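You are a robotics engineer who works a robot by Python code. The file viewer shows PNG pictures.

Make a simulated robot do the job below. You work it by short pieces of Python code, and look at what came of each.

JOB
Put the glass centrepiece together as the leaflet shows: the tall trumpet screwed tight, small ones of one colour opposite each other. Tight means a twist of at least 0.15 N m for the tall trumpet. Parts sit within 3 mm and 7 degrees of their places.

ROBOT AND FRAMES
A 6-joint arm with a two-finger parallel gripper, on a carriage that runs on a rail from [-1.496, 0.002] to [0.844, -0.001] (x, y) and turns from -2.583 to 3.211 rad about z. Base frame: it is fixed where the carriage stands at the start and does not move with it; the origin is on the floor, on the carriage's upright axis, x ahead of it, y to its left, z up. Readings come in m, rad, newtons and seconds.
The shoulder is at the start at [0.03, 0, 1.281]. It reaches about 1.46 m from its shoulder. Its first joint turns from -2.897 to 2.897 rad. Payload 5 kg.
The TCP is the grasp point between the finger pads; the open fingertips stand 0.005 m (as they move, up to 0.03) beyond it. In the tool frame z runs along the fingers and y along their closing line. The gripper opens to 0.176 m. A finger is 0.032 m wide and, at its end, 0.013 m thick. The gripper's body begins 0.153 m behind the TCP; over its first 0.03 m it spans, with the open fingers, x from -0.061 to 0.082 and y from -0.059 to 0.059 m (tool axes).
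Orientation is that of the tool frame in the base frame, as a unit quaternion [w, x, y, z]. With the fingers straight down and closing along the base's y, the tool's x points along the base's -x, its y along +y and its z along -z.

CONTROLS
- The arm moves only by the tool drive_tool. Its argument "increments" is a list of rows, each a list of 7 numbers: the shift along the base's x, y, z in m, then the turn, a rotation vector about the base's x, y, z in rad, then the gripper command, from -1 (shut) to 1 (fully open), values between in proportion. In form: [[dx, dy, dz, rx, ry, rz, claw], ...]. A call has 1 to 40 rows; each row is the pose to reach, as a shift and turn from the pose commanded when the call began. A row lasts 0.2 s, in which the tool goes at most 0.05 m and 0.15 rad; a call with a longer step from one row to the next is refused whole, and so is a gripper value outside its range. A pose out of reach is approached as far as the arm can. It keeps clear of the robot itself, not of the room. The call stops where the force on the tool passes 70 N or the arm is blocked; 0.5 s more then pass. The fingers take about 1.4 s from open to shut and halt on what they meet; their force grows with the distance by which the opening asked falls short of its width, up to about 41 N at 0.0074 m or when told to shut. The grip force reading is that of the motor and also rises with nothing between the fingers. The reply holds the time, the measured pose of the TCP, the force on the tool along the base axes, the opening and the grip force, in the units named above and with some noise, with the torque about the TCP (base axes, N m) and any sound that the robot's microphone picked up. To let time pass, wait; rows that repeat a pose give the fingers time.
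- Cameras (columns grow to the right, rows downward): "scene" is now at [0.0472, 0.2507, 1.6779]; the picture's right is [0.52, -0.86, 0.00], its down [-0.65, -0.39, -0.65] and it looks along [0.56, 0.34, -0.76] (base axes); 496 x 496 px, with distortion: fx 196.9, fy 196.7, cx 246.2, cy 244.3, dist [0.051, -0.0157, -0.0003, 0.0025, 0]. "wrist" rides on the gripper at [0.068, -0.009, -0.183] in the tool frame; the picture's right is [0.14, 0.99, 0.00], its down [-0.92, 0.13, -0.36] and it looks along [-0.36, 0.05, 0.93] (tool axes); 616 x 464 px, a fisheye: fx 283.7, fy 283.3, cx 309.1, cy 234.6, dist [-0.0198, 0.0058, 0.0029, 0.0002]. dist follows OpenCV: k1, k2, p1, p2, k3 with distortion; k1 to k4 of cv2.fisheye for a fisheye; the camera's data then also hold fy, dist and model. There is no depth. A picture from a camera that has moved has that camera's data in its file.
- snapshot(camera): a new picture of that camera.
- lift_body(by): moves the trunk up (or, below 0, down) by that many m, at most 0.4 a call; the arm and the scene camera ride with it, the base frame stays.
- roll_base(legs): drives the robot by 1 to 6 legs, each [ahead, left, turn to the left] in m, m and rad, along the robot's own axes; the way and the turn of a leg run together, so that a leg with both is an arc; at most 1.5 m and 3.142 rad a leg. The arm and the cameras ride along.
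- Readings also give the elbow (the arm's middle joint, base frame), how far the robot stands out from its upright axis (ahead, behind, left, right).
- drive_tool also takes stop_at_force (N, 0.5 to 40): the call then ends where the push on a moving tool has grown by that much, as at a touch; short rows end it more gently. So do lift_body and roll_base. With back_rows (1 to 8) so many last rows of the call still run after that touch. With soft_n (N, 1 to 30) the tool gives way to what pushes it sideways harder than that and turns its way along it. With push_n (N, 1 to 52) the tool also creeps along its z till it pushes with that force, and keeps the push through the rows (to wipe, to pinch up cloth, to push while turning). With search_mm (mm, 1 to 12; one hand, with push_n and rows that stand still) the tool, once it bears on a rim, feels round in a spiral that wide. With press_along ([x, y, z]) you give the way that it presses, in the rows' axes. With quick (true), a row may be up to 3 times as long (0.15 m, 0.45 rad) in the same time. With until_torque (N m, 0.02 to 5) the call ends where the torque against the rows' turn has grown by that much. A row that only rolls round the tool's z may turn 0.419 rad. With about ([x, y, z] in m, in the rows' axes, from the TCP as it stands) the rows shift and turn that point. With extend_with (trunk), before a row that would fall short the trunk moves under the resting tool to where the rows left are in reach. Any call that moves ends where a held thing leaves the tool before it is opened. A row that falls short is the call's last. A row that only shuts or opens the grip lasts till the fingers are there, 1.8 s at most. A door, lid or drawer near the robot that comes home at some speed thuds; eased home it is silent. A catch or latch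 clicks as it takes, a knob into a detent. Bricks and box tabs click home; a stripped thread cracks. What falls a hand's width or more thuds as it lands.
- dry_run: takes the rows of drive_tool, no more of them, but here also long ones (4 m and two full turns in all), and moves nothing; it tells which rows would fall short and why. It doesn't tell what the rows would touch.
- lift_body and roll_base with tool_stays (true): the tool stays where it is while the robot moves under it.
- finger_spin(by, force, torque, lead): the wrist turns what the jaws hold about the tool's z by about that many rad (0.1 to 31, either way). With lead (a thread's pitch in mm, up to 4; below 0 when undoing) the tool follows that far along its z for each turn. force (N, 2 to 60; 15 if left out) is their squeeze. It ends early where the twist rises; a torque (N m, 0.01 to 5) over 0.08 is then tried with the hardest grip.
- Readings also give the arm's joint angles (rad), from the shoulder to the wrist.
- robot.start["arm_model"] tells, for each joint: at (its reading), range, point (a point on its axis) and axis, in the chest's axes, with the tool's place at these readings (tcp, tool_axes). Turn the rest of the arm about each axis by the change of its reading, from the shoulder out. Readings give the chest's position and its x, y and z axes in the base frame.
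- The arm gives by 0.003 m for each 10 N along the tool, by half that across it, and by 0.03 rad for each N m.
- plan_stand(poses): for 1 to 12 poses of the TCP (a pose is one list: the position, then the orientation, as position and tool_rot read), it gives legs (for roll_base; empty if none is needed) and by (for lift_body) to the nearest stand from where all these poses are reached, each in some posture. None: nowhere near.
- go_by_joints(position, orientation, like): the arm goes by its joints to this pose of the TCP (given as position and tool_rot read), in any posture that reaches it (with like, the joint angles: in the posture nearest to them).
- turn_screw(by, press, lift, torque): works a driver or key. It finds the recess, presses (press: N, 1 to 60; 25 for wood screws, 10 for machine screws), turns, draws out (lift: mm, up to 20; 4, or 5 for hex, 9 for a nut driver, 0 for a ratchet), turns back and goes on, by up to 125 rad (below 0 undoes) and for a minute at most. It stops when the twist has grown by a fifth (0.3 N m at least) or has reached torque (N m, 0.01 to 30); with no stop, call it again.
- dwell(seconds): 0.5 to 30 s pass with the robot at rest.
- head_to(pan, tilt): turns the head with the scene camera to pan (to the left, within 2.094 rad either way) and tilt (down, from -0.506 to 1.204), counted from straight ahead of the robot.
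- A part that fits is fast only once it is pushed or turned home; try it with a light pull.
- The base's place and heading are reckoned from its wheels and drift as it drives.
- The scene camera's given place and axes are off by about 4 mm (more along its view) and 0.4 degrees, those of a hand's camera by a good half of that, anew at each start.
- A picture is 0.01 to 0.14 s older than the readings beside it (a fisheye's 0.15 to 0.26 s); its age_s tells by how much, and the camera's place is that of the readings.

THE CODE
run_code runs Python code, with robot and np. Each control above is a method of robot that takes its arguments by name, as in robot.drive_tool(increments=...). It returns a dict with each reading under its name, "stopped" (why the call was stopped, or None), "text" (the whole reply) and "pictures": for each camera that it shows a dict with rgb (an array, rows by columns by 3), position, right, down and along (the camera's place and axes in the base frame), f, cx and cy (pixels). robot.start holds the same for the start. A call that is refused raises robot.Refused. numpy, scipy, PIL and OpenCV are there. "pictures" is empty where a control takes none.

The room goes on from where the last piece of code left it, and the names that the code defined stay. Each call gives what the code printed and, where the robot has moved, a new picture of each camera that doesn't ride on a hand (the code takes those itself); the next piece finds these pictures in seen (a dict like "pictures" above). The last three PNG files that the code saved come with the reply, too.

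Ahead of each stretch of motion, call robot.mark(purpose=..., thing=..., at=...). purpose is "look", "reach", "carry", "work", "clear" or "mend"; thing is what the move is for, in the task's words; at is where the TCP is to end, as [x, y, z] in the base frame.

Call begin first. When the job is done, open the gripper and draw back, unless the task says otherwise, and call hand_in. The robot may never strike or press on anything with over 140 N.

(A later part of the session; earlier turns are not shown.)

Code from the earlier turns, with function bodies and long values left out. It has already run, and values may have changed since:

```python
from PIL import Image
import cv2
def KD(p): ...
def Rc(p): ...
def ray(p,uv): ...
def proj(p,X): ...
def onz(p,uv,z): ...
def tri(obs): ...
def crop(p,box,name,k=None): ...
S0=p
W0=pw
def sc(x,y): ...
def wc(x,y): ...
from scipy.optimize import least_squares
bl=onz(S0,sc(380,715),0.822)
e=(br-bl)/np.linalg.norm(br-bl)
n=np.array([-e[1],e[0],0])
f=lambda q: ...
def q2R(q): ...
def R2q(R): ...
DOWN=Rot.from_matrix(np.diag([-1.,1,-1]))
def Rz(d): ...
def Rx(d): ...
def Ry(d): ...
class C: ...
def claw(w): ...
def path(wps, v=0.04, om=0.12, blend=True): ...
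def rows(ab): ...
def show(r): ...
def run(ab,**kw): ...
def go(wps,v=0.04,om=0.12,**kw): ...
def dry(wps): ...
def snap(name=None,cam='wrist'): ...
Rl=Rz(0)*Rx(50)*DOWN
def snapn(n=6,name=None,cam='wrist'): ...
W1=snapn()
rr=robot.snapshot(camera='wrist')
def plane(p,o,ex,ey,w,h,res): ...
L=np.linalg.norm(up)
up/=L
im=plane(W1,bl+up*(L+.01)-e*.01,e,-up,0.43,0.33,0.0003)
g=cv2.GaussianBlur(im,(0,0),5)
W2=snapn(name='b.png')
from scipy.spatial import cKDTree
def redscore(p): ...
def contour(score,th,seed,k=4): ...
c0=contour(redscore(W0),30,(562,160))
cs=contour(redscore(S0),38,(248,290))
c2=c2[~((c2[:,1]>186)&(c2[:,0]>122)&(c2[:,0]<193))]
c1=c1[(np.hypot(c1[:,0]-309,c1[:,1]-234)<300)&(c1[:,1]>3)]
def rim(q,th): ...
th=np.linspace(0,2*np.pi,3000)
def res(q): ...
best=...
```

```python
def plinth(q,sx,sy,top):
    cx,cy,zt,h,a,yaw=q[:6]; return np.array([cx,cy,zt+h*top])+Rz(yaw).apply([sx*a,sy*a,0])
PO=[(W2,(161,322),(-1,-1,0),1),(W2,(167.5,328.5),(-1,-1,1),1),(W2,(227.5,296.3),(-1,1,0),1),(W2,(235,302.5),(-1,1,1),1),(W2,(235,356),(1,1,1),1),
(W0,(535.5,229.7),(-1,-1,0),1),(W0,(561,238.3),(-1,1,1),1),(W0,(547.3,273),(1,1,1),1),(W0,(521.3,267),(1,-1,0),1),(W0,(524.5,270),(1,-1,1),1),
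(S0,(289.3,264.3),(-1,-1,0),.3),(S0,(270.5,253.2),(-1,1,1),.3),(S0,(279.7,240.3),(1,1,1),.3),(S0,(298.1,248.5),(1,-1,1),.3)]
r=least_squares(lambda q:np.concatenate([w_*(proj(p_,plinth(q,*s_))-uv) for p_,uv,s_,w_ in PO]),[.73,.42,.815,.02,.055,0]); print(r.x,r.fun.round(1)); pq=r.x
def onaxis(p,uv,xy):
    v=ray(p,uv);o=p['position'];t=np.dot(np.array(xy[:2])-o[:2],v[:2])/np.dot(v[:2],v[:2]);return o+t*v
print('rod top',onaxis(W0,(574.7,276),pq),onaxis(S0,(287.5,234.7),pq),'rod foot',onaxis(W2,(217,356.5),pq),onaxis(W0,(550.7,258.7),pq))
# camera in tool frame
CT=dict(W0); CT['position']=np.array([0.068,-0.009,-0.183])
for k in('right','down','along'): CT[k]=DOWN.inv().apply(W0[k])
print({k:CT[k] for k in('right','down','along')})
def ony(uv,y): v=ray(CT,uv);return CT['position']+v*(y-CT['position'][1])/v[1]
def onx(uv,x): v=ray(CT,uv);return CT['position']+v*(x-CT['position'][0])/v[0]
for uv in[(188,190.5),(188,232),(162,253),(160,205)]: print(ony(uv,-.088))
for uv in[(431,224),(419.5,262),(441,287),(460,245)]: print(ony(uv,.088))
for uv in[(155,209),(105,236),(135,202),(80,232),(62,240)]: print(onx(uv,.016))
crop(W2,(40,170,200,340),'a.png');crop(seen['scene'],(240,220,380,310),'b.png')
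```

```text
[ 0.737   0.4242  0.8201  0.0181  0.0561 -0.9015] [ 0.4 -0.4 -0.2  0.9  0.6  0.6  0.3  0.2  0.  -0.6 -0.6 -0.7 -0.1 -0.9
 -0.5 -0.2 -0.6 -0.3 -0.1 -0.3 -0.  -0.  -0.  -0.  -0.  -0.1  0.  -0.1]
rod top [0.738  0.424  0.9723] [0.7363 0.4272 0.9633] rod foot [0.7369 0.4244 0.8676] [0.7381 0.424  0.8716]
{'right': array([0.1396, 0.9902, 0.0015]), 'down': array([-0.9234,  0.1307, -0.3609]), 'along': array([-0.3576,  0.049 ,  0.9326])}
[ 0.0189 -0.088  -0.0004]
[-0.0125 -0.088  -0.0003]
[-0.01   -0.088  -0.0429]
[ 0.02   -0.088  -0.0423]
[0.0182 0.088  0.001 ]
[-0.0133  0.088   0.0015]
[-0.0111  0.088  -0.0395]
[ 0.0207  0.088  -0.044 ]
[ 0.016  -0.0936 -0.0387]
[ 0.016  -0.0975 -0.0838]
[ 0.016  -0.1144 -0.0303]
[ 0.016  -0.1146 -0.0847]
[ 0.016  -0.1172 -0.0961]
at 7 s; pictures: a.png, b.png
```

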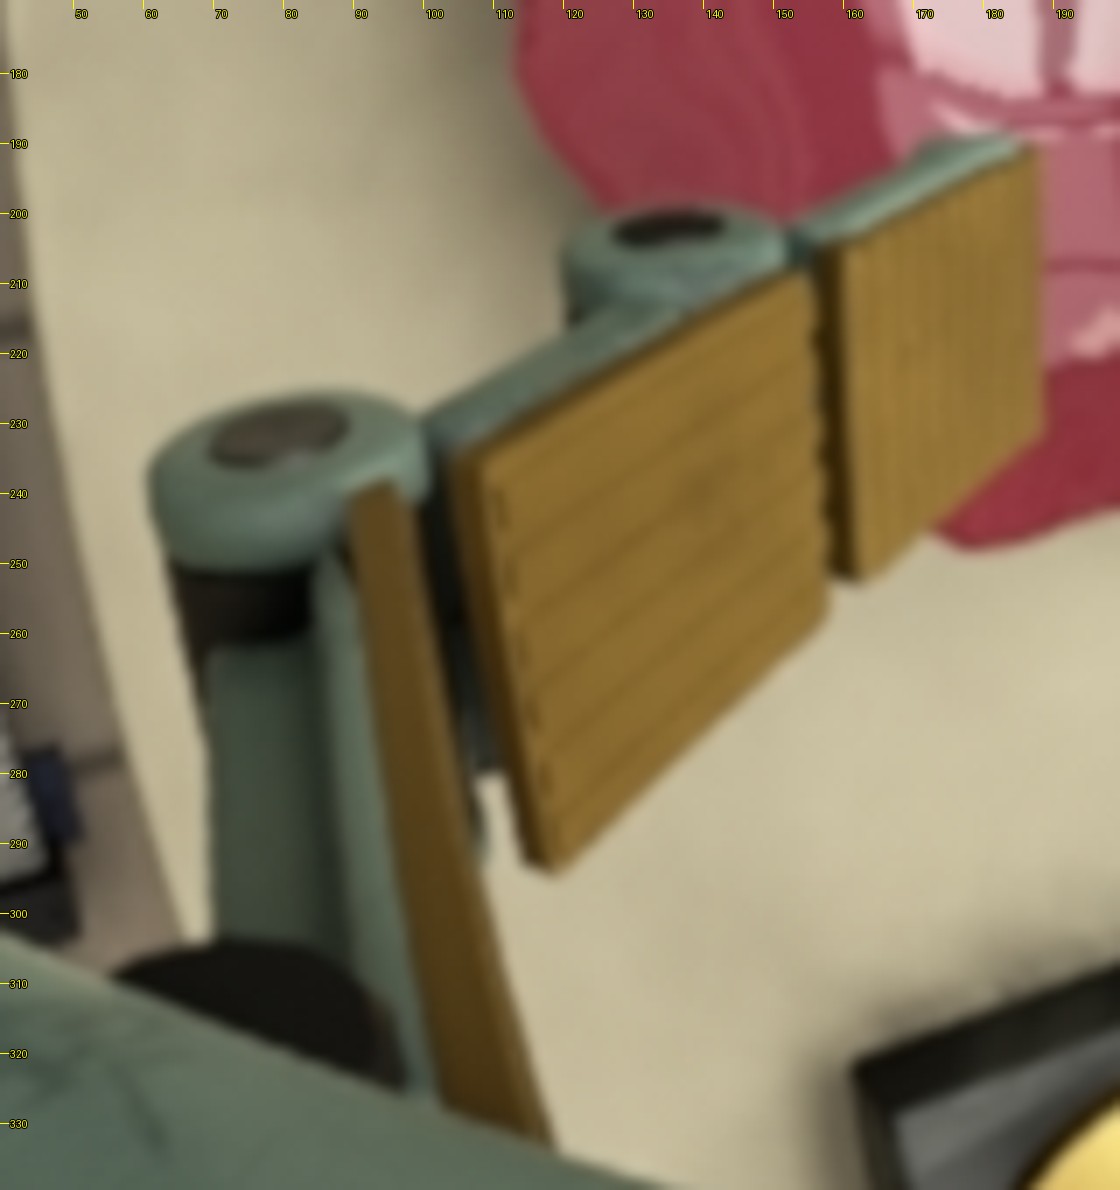

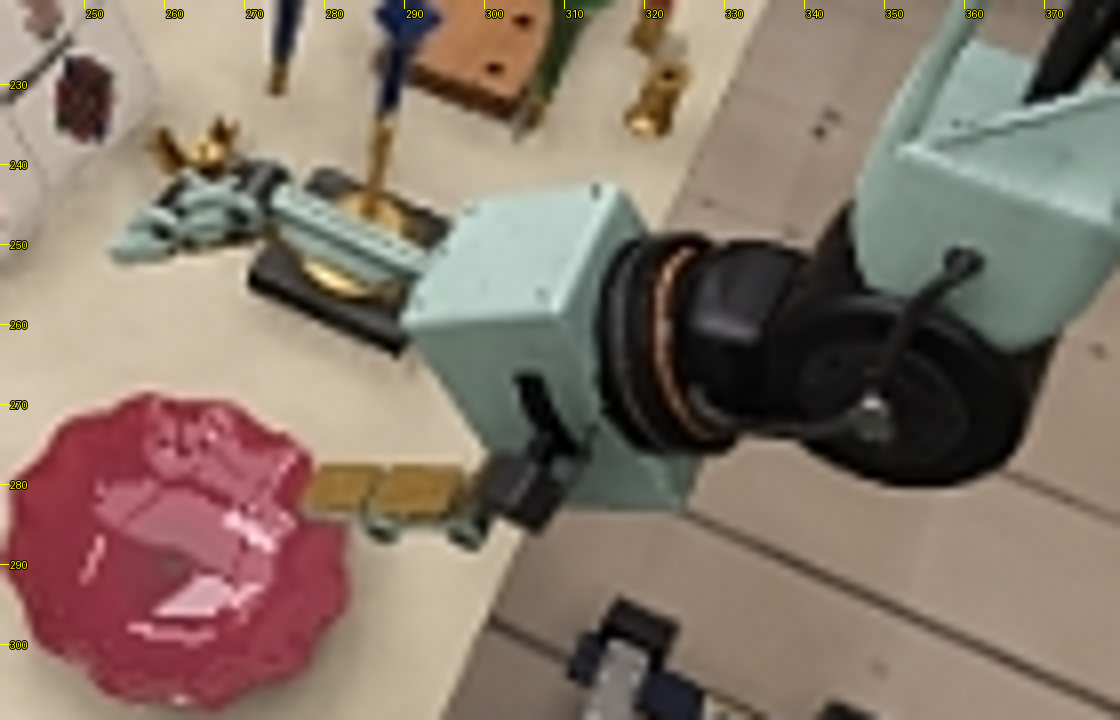

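```python
def s2(x,y): return (250+x/12-.5,185+y/12-.5)
print('blue1 foot',onz(W2,(255,358.5),.82),onz(W0,(546.8,291.3),.82),onz(S0,s2(295,555),.82))
print('blue2 foot',onz(W0,(533.3,285.5),.82))
for z in(.945,.95,.955,.96):
    print(z,'b1',onz(S0,s2(324,354),z),'b2',onz(S0,s2(490,442),z),'g1',onz(S0,s2(405,168),z),'g2',onz(S0,s2(747,403),z))
print('g1',onz(S0,s2(373,372),.82),'g2',onz(S0,s2(677,605),.82),'red',onz(S0,s2(846,485),.82))
print('bell w',np.linalg.norm(onz(S0,s2(443,436),.955)-onz(S0,s2(540,447),.955)))
crop(W0,(505,260,595,350),'a.png')
```

```text
blue1 foot [0.8597 0.5433 0.82  ] [0.8655 0.551  0.82  ] [0.8632 0.5458 0.82  ]
blue2 foot [0.8477 0.4633 0.82  ]
0.945 b1 [0.8715 0.5497 0.945 ] b2 [0.8548 0.459  0.945 ] g1 [1.0232 0.5771 0.945 ] g2 [0.9393 0.3691 0.945 ]
0.95 b1 [0.8658 0.5477 0.95  ] b2 [0.8493 0.4576 0.95  ] g1 [1.0165 0.5749 0.95  ] g2 [0.9332 0.3683 0.95  ]
0.955 b1 [0.8602 0.5457 0.955 ] b2 [0.8438 0.4562 0.955 ] g1 [1.0099 0.5727 0.955 ] g2 [0.9271 0.3675 0.955 ]
0.96 b1 [0.8546 0.5436 0.96  ] b2 [0.8383 0.4548 0.96  ] g1 [1.0032 0.5704 0.96  ] g2 [0.921  0.3667 0.96  ]
g1 [1.0122 0.5713 0.82  ] g2 [0.9291 0.3685 0.82  ] red [1.056  0.3244 0.82  ]
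bell w 0.04269635622156414
at 7 s; pictures: a.png
```

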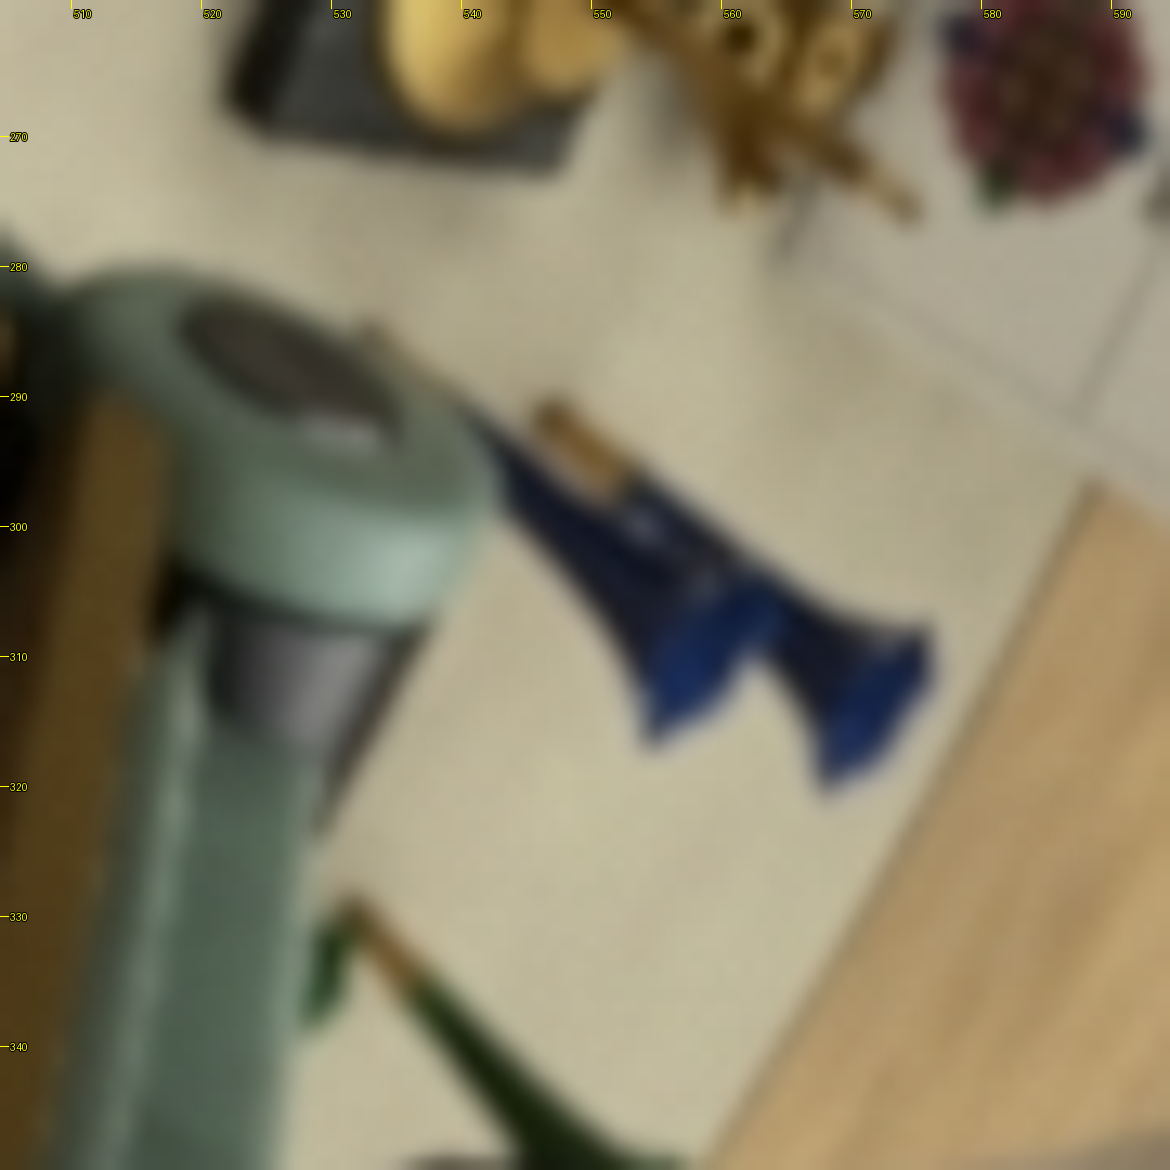

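```python
robot.mark(purpose='reach',thing='foot of the centrepiece',at=[0.737,0.424,0.935])
r=go([((0.66,0.424,1.04),Rx(10)*DOWN,0.10),((0.737,0.424,1.025),DOWN,0.07)],v=0.04)
W3=snapn(name='b.png'); print(W3['position'],W3['along'])
print(proj(W3,[[.737,.4242,.971],[.737,.4242,.869]]))
crop(W3,(230,130,390,290),'a.png')
```

```text
t 9.9 stop None p [0.7369, 0.4231, 1.0262] q [0.0, 0.0, 1.0, 0.0] F [0.1, 0.2, 0.2] T [0.0, -0.01, 0.01] w 0.07 ff 0.0 J [-0.539, 0.801, 0.0, 1.674, 0.0, 0.665, 0.538] chest [-0.0003, 0.0002, 1.2817]
   > joints allow a turn about the tool's z of: [2.443, -3.491]
[0.6696 0.4135 1.2076] [ 0.3596  0.0515 -0.9317]
[[310.2254 208.8348]
 [309.8198 185.6516]]
at 10 s; pictures: scene, b.png, a.png
```

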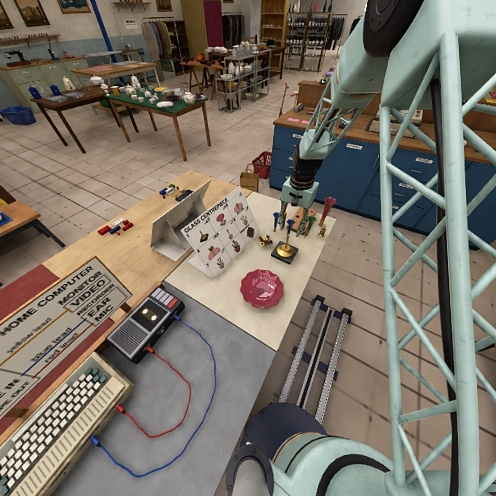

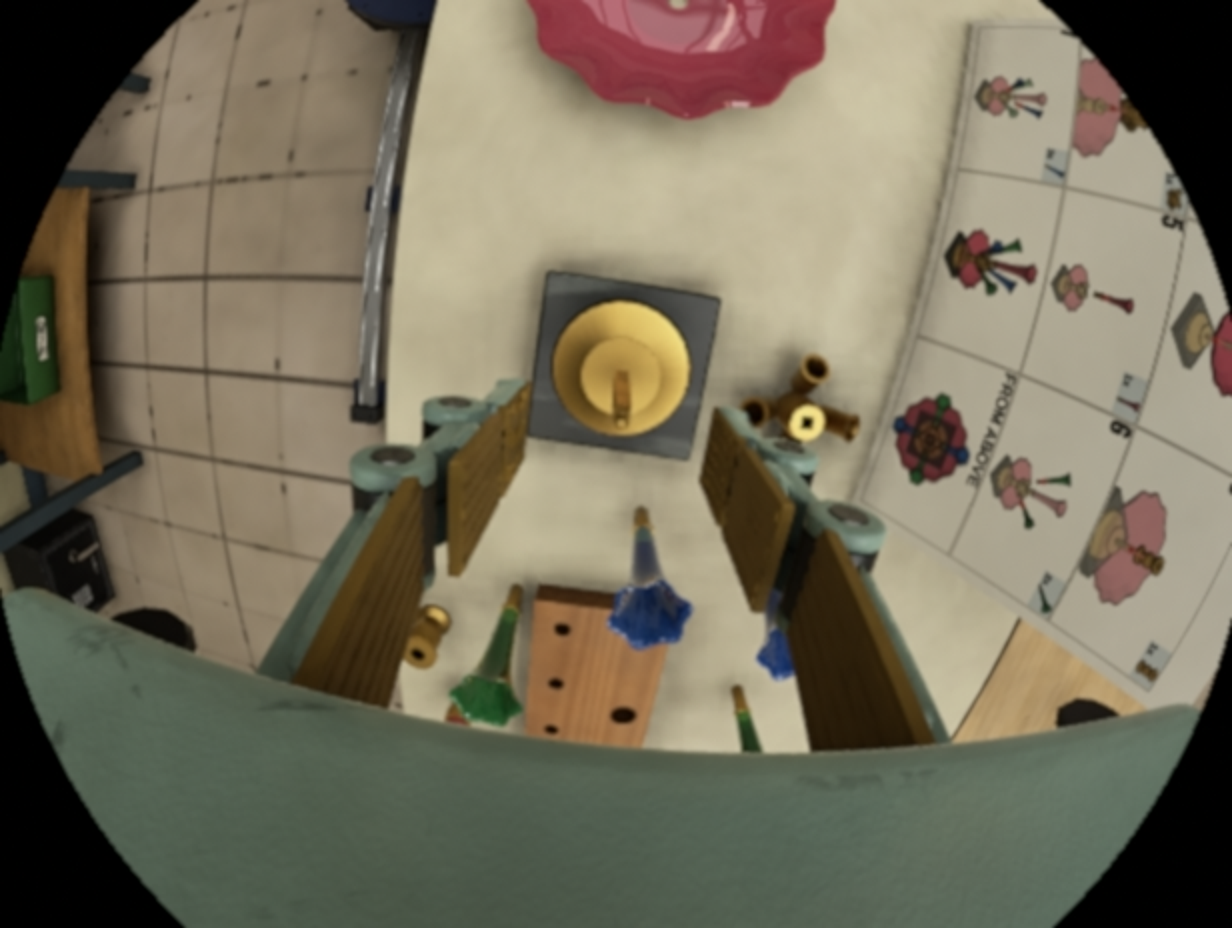

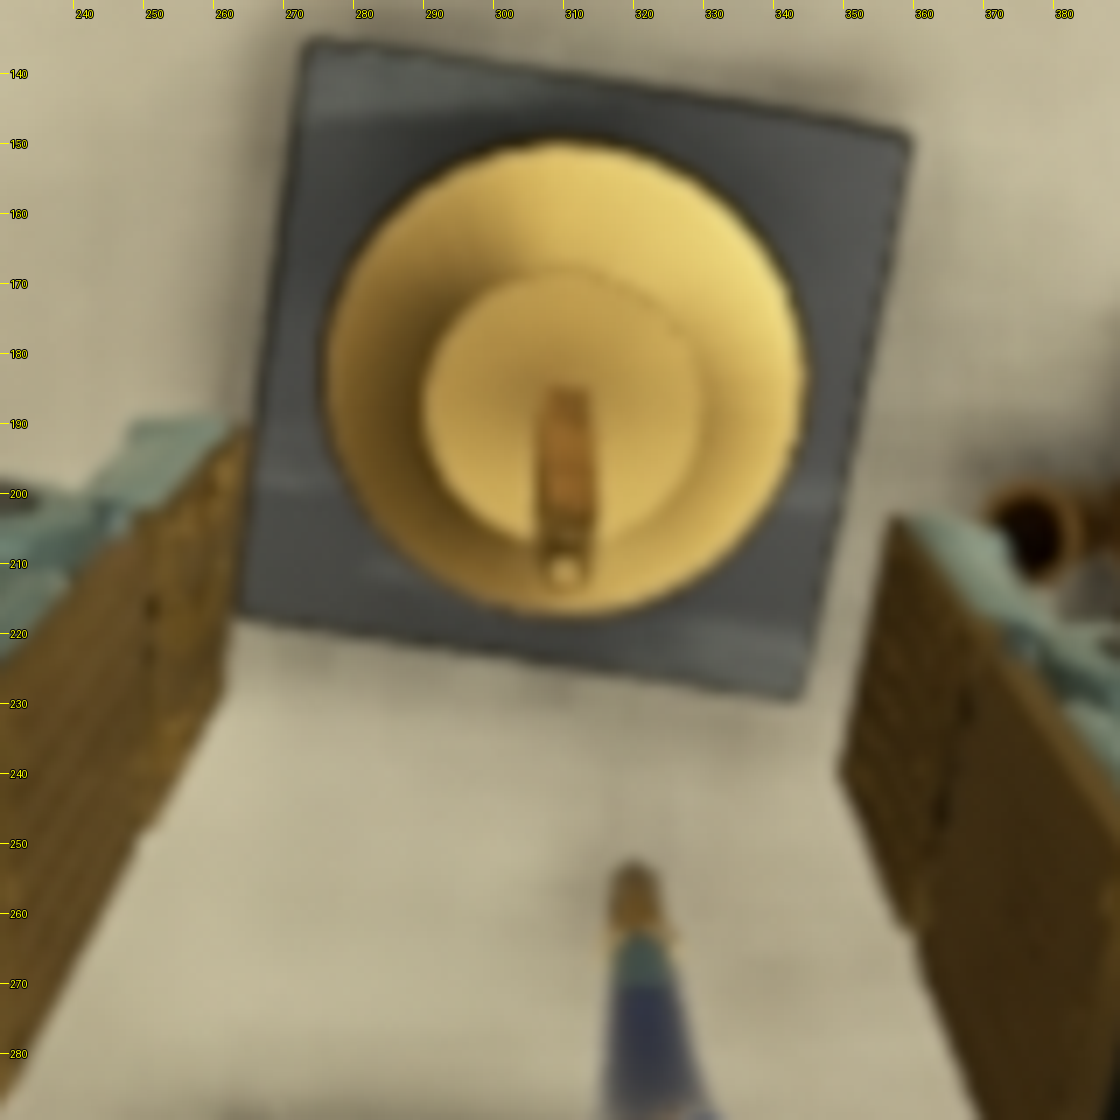

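```python
r=go([((0.7375,0.4242,0.93),DOWN,0.035)],v=0.03)
W4=snapn(name='b.png'); print(W4['position'],W4['along'])
print(proj(W4,[[.737,.4242,.971],[.737,.4242,.869]]))
crop(W4,(230,130,390,290),'a.png')
```

```text
t 11.5 stop None p [0.7374, 0.4228, 0.9287] q [0.001, 0.0, 1.0, 0.0] F [-0.9, 1.2, 0.2] T [0.03, -0.02, 0.0] w 0.0345 ff 0.1 J [-0.539, 0.915, 0.0, 1.684, 0.0, 0.541, 0.539] chest [-0.0004, -0.0001, 1.2817]
   > joints allow a turn about the tool's z of: [2.443, -3.491]
[0.6692 0.4143 1.113 ] [ 0.3619  0.0512 -0.9308]
[[309.6693 255.9534]
 [309.4187 206.1557]]
at 11 s; pictures: scene, b.png, a.png
```

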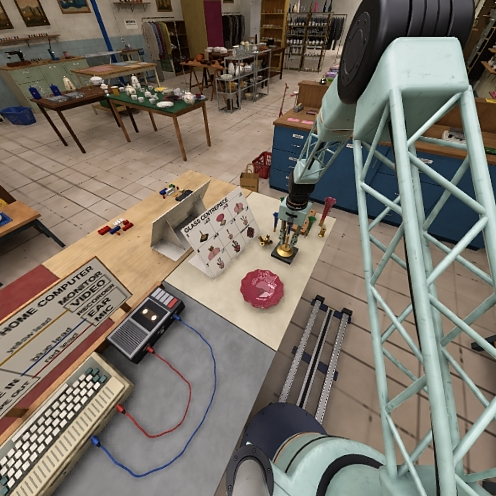

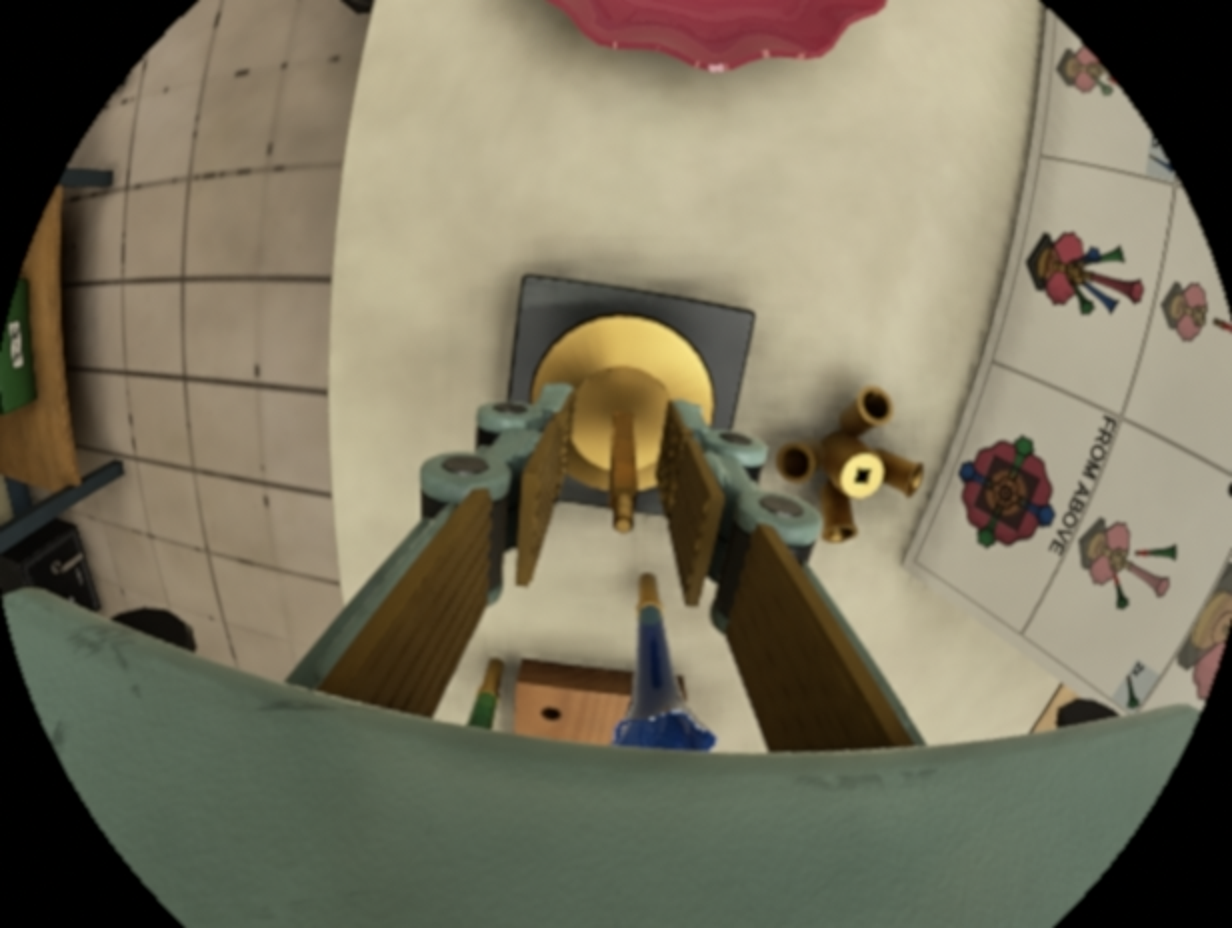

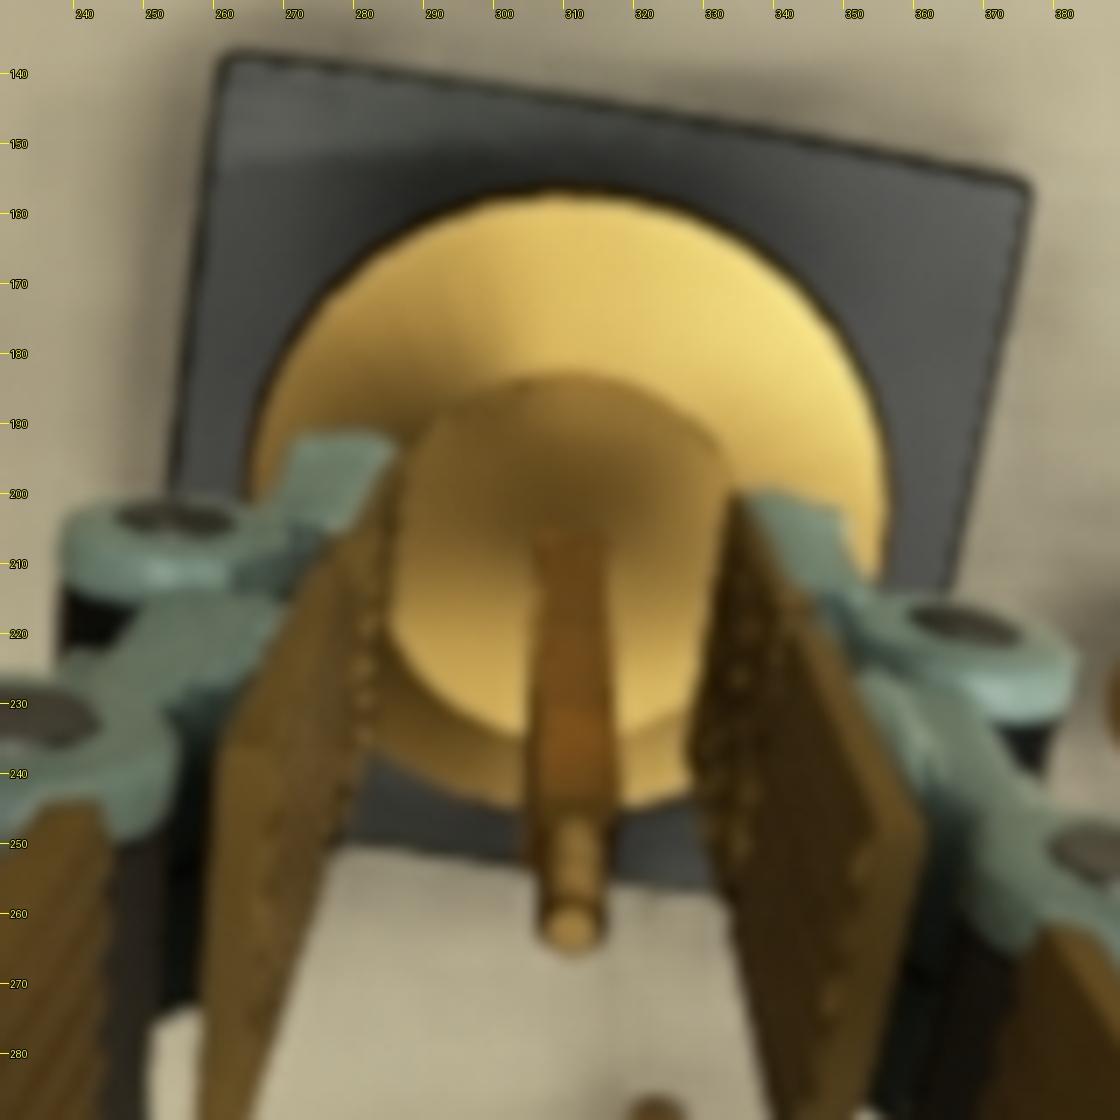

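```python
print('rod top',tri([(W3,(310.2,211)),(W4,(311.3,262.5)),(W0,(574.7,276))]))
print('blue2 foot',tri([(W3,(320,256)),(W4,(323.5,290.5)),(W0,(533.3,285.5))]))
def grip(w,n=1,**kw): return run([(C.p,C.R,w)]*n,**kw)
r=grip(0.0)
W5=snapn(name='b.png'); print(W5['position'],W5['along'])
crop(W5,(230,130,390,290),'a.png')
```

```text
rod top (array([0.7389, 0.4249, 0.9723]), [0.0006, 0.0013, 0.0009])
blue2 foot (array([0.8471, 0.456 , 0.8269]), [0.0012, 0.0019, 0.0026])
t 12.2 stop None p [0.7365, 0.4223, 0.9273] q [0.001, 0.0, 1.0, 0.001] F [0.7, 2.6, -0.6] T [-0.02, -0.02, 0.02] w 0.0079 ff 40.8 J [-0.539, 0.915, 0.0, 1.686, 0.0, 0.539, 0.539] chest [-0.0002, 0.0001, 1.2816]
   > mean force: [0.13, 0.97, -0.2]
   > joints allow a turn about the tool's z of: [2.443, -3.491]
[0.6677 0.4137 1.1123] [ 0.3629  0.0521 -0.9303]
at 12 s; pictures: scene, b.png, a.png
```

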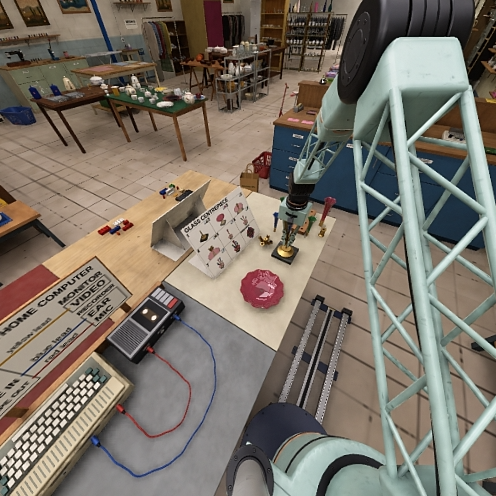

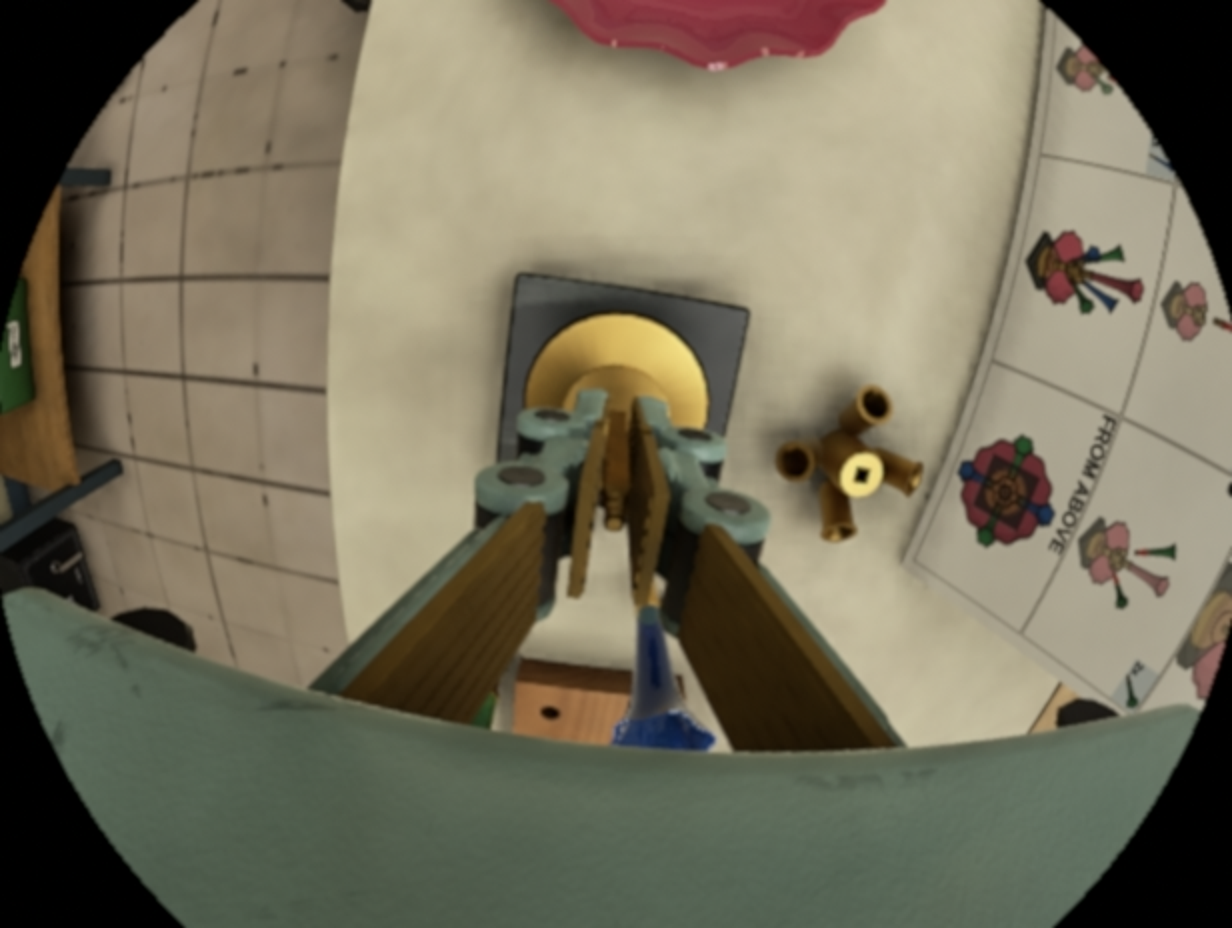

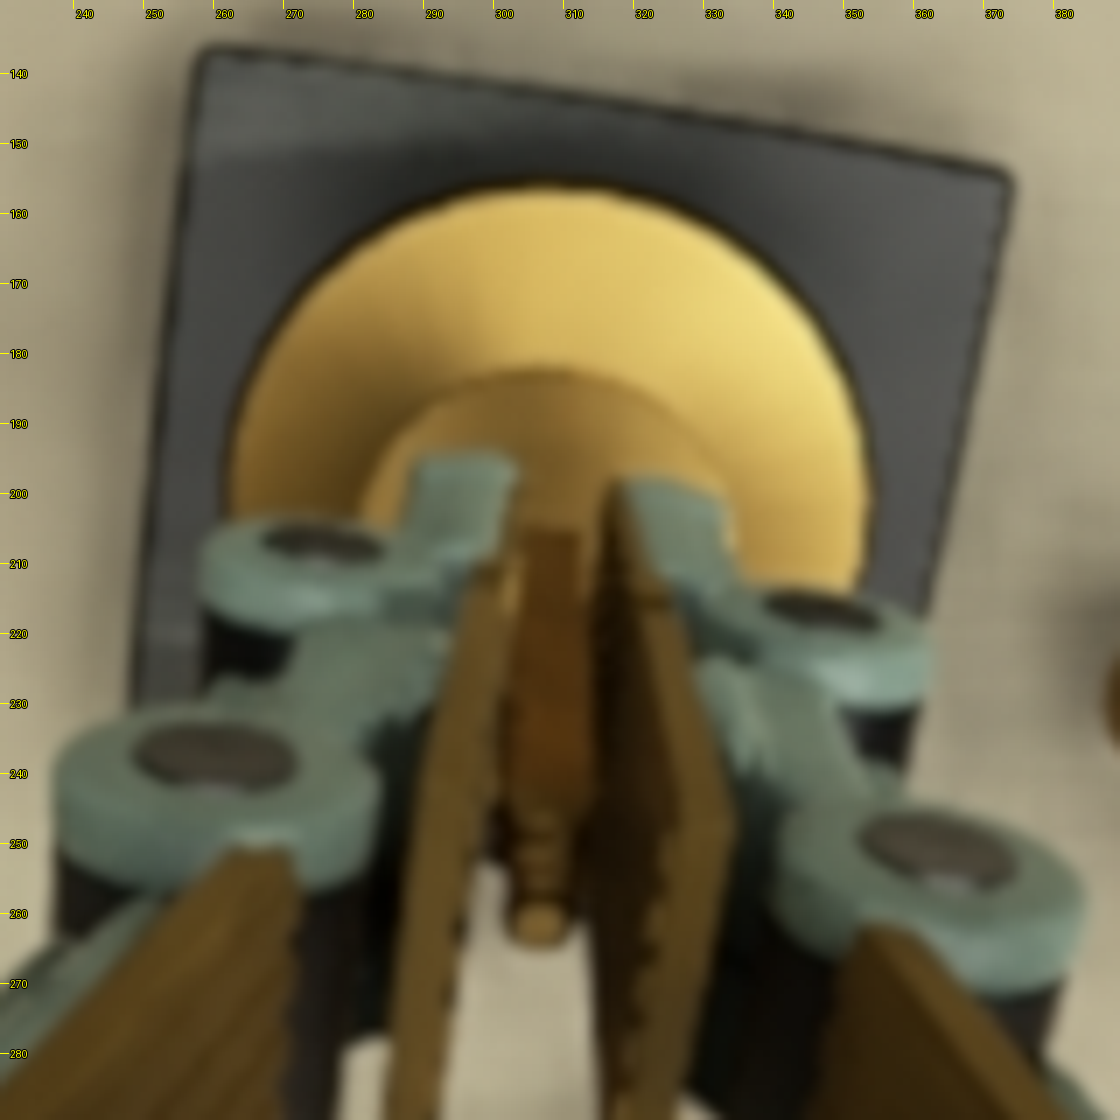

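```python
robot.mark(purpose='carry',thing='foot of the centrepiece',at=[0.701,0.400,0.93])
r=go([((0.736,0.4235,0.947),DOWN,0),((0.702,0.401,0.947),DOWN,0),((0.701,0.400,0.939),DOWN,0)],v=0.012)
W6=snapn(name='b.png')
```

```text
t 14.3 stop None p [0.7015, 0.4008, 0.9389] q [-0.002, 0.0, 1.0, -0.001] F [0.5, 0.2, -13.0] T [-0.02, 0.04, -0.04] w 0.0079 ff 40.3 J [-0.538, 0.866, 0.0, 1.791, 0.0, 0.487, 0.538] chest [0.0002, 0.0003, 1.2816]
   > joints allow a turn about the tool's z of: [2.443, -3.491]
at 14 s; pictures: scene, b.png
```

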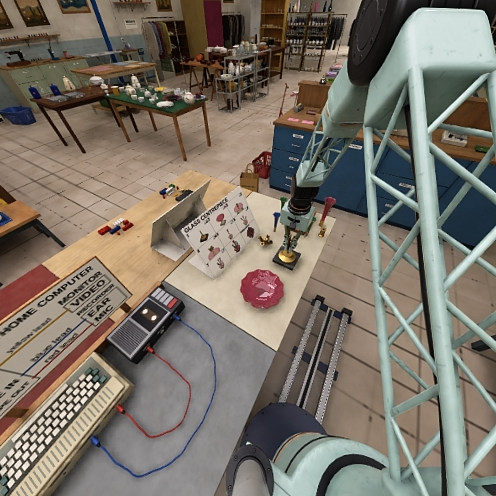

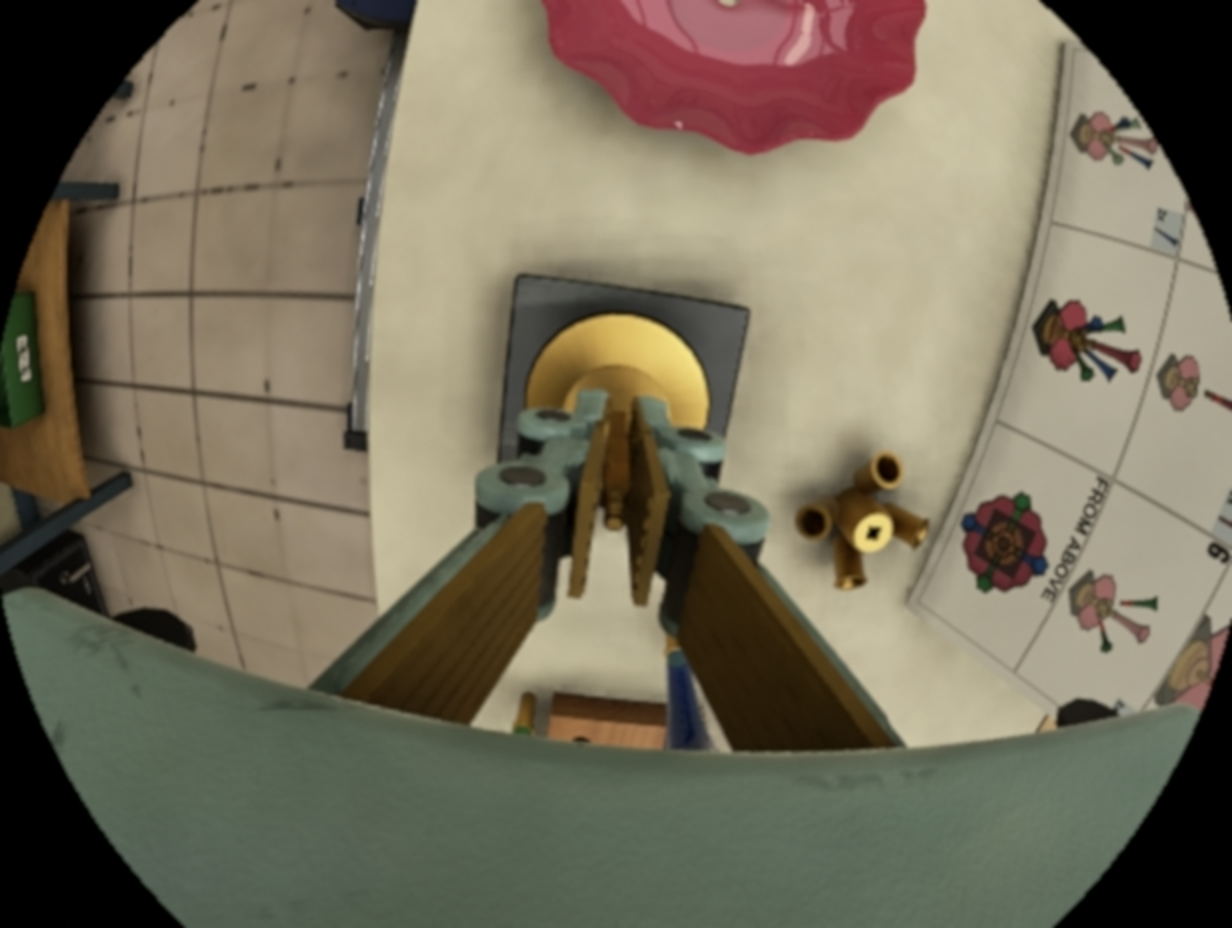

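```python
r=go([((0.701,0.400,0.9285),DOWN,0)],v=0.003)
W7=snapn(); print(W7['position'])
if r['force'][2]>-6:
    robot.mark(purpose='clear',thing='foot of the centrepiece',at=[0.701,0.400,1.03])
    r=grip(0.03)
    W8=snapn(name='b.png'); print(W8['position'])
    crop(W8,(230,130,390,290),'a.png')
```

```text
t 15.7 stop None p [0.7, 0.3996, 0.9294] q [-0.001, 0.0, 1.0, -0.001] F [-0.9, 0.9, -9.0] T [-0.05, 0.04, 0.02] w 0.0079 ff 40.5 J [-0.538, 0.878, 0.0, 1.792, -0.002, 0.473, 0.539] chest [0.0001, 0.0003, 1.2816]
   > joints allow a turn about the tool's z of: [2.443, -3.491]
[0.6336 0.392  1.1117]
at 16 s; pictures: scene
```

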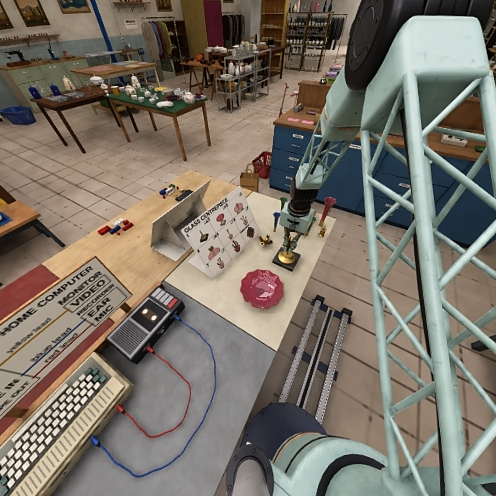

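```python
r=run([(np.array([0.701,0.400,0.9275]),DOWN,0),(np.array([0.701,0.400,0.9265]),DOWN,0)])
robot.mark(purpose='clear',thing='foot of the centrepiece',at=[0.701,0.400,1.03])
r=grip(0.03)
W8=snapn(name='b.png'); print(W8['position'])
crop(W8,(230,130,390,290),'a.png')
```

```text
t 16.2 stop None p [0.7001, 0.3995, 0.9294] q [-0.001, 0.0, 1.0, -0.001] F [2.1, 1.2, -4.4] T [-0.01, 0.05, 0.02] w 0.0079 ff 40.3 J [-0.538, 0.878, 0.0, 1.792, 0.0, 0.473, 0.538] chest [0.0, 0.0002, 1.2817]
   > joints allow a turn about the tool's z of: [2.443, -3.491]
t 17.4 stop None p [0.6998, 0.3994, 0.9295] q [-0.002, -0.001, 1.0, -0.002] F [-0.3, -0.6, 0.4] T [0.02, -0.03, 0.01] w 0.0289 ff 0.1 J [-0.538, 0.88, 0.0, 1.789, -0.002, 0.478, 0.538] chest [-0.0002, 0.0001, 1.2817]
   > mean force: [-0.64, -0.04, -2.66]
   > joints allow a turn about the tool's z of: [2.443, -3.491]
[0.6334 0.3905 1.1119]
at 17 s; pictures: scene, b.png, a.png
```

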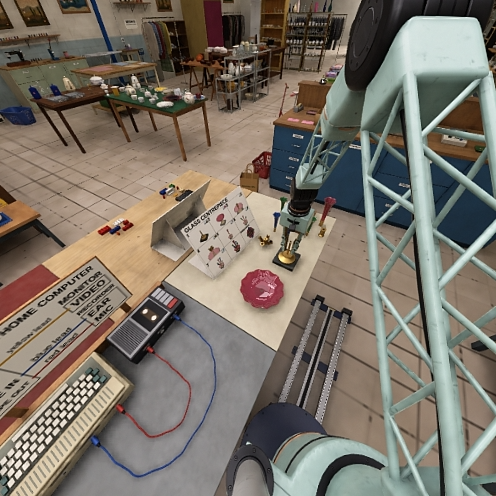

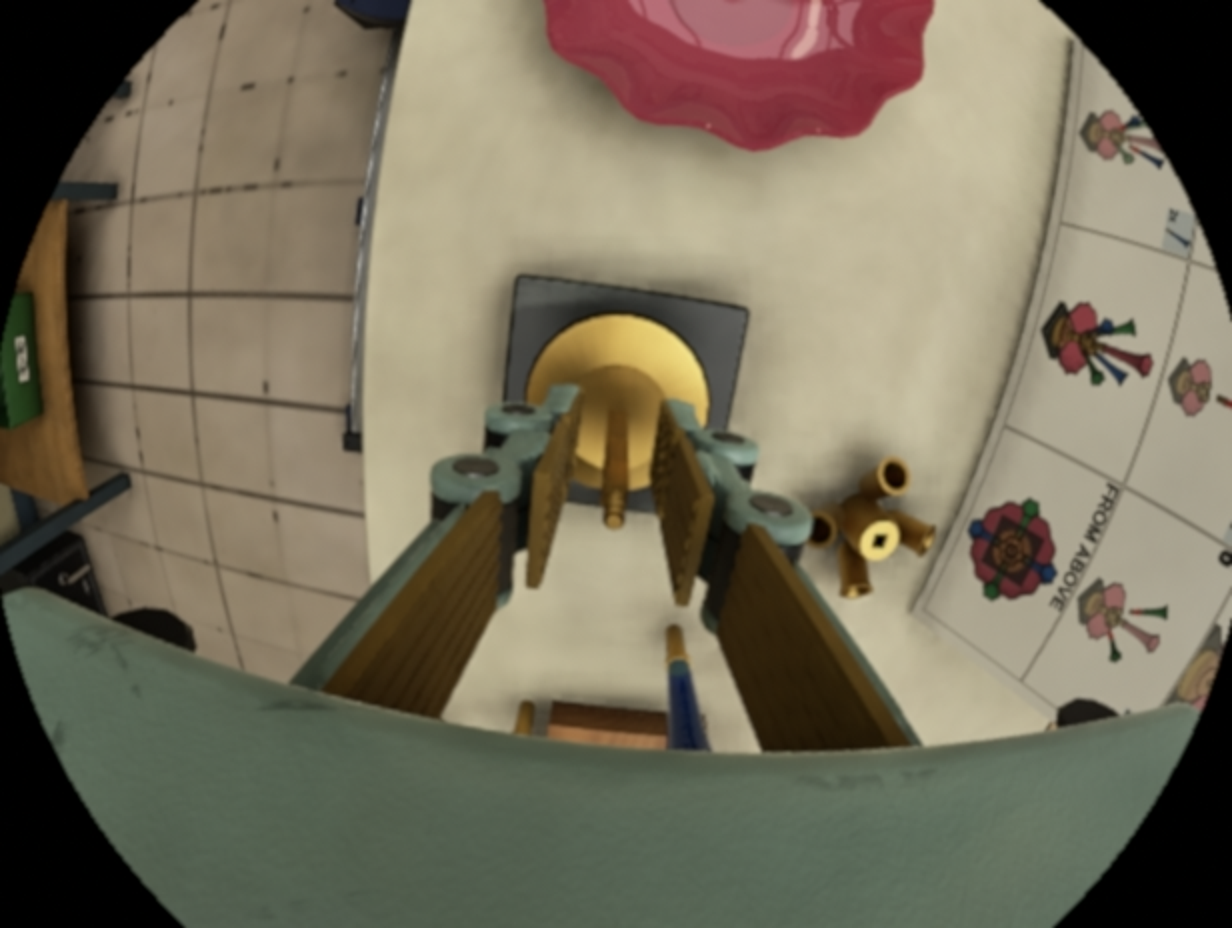

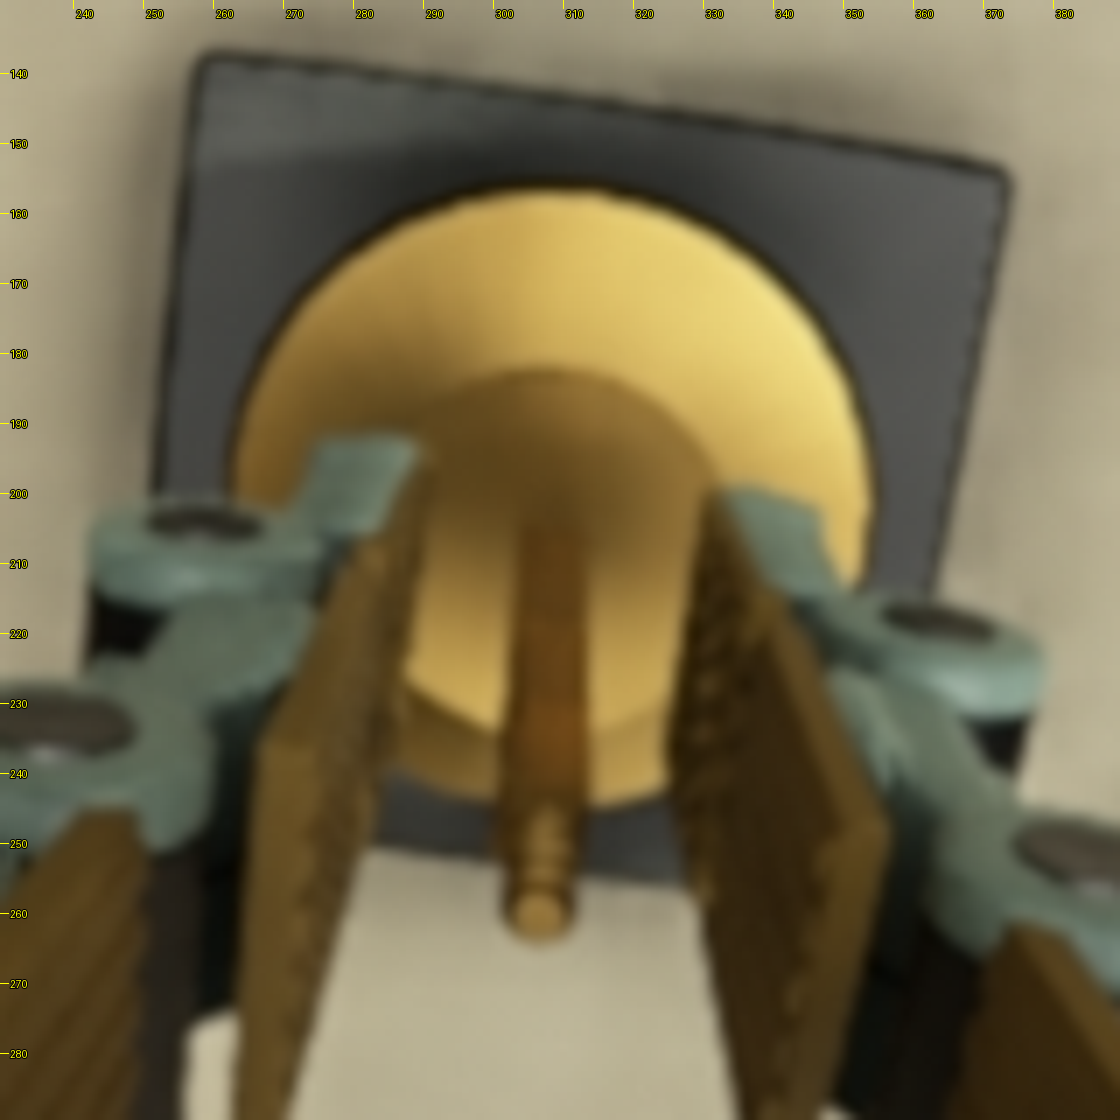

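```python
Rd=Rx(62)*DOWN
wp=[((0.701,0.400,1.035),DOWN,0.03),((0.52,0.27,0.95),Rx(55)*DOWN,0.022),((0.4685,0.25,0.889),Rd,0.022)]
dry(wp)
ab=path(wp)
robot.mark(purpose='reach',thing='dish',at=[0.4685,0.32,0.853])
r=run(ab)
W9=snapn(name='b.png'); print(W9['position'])
crop(W9,(250,80,450,380),'a.png')
```

```text
every row is in reach
t 21.2 stop None p [0.468, 0.2515, 0.8876] q [0.001, 0.001, 0.857, 0.516] F [-0.8, -0.4, -0.2] T [0.01, 0.0, 0.01] w 0.0225 ff 0.0 J [0.099, 1.19, 0.0, 2.438, 1.733, 1.101, -2.122] chest [-0.0002, 0.0004, 1.2817]
   > joints allow a turn about the tool's z of: [5.061, -0.873]
[0.401  0.0841 0.9641]
at 21 s; pictures: scene, b.png, a.png
```

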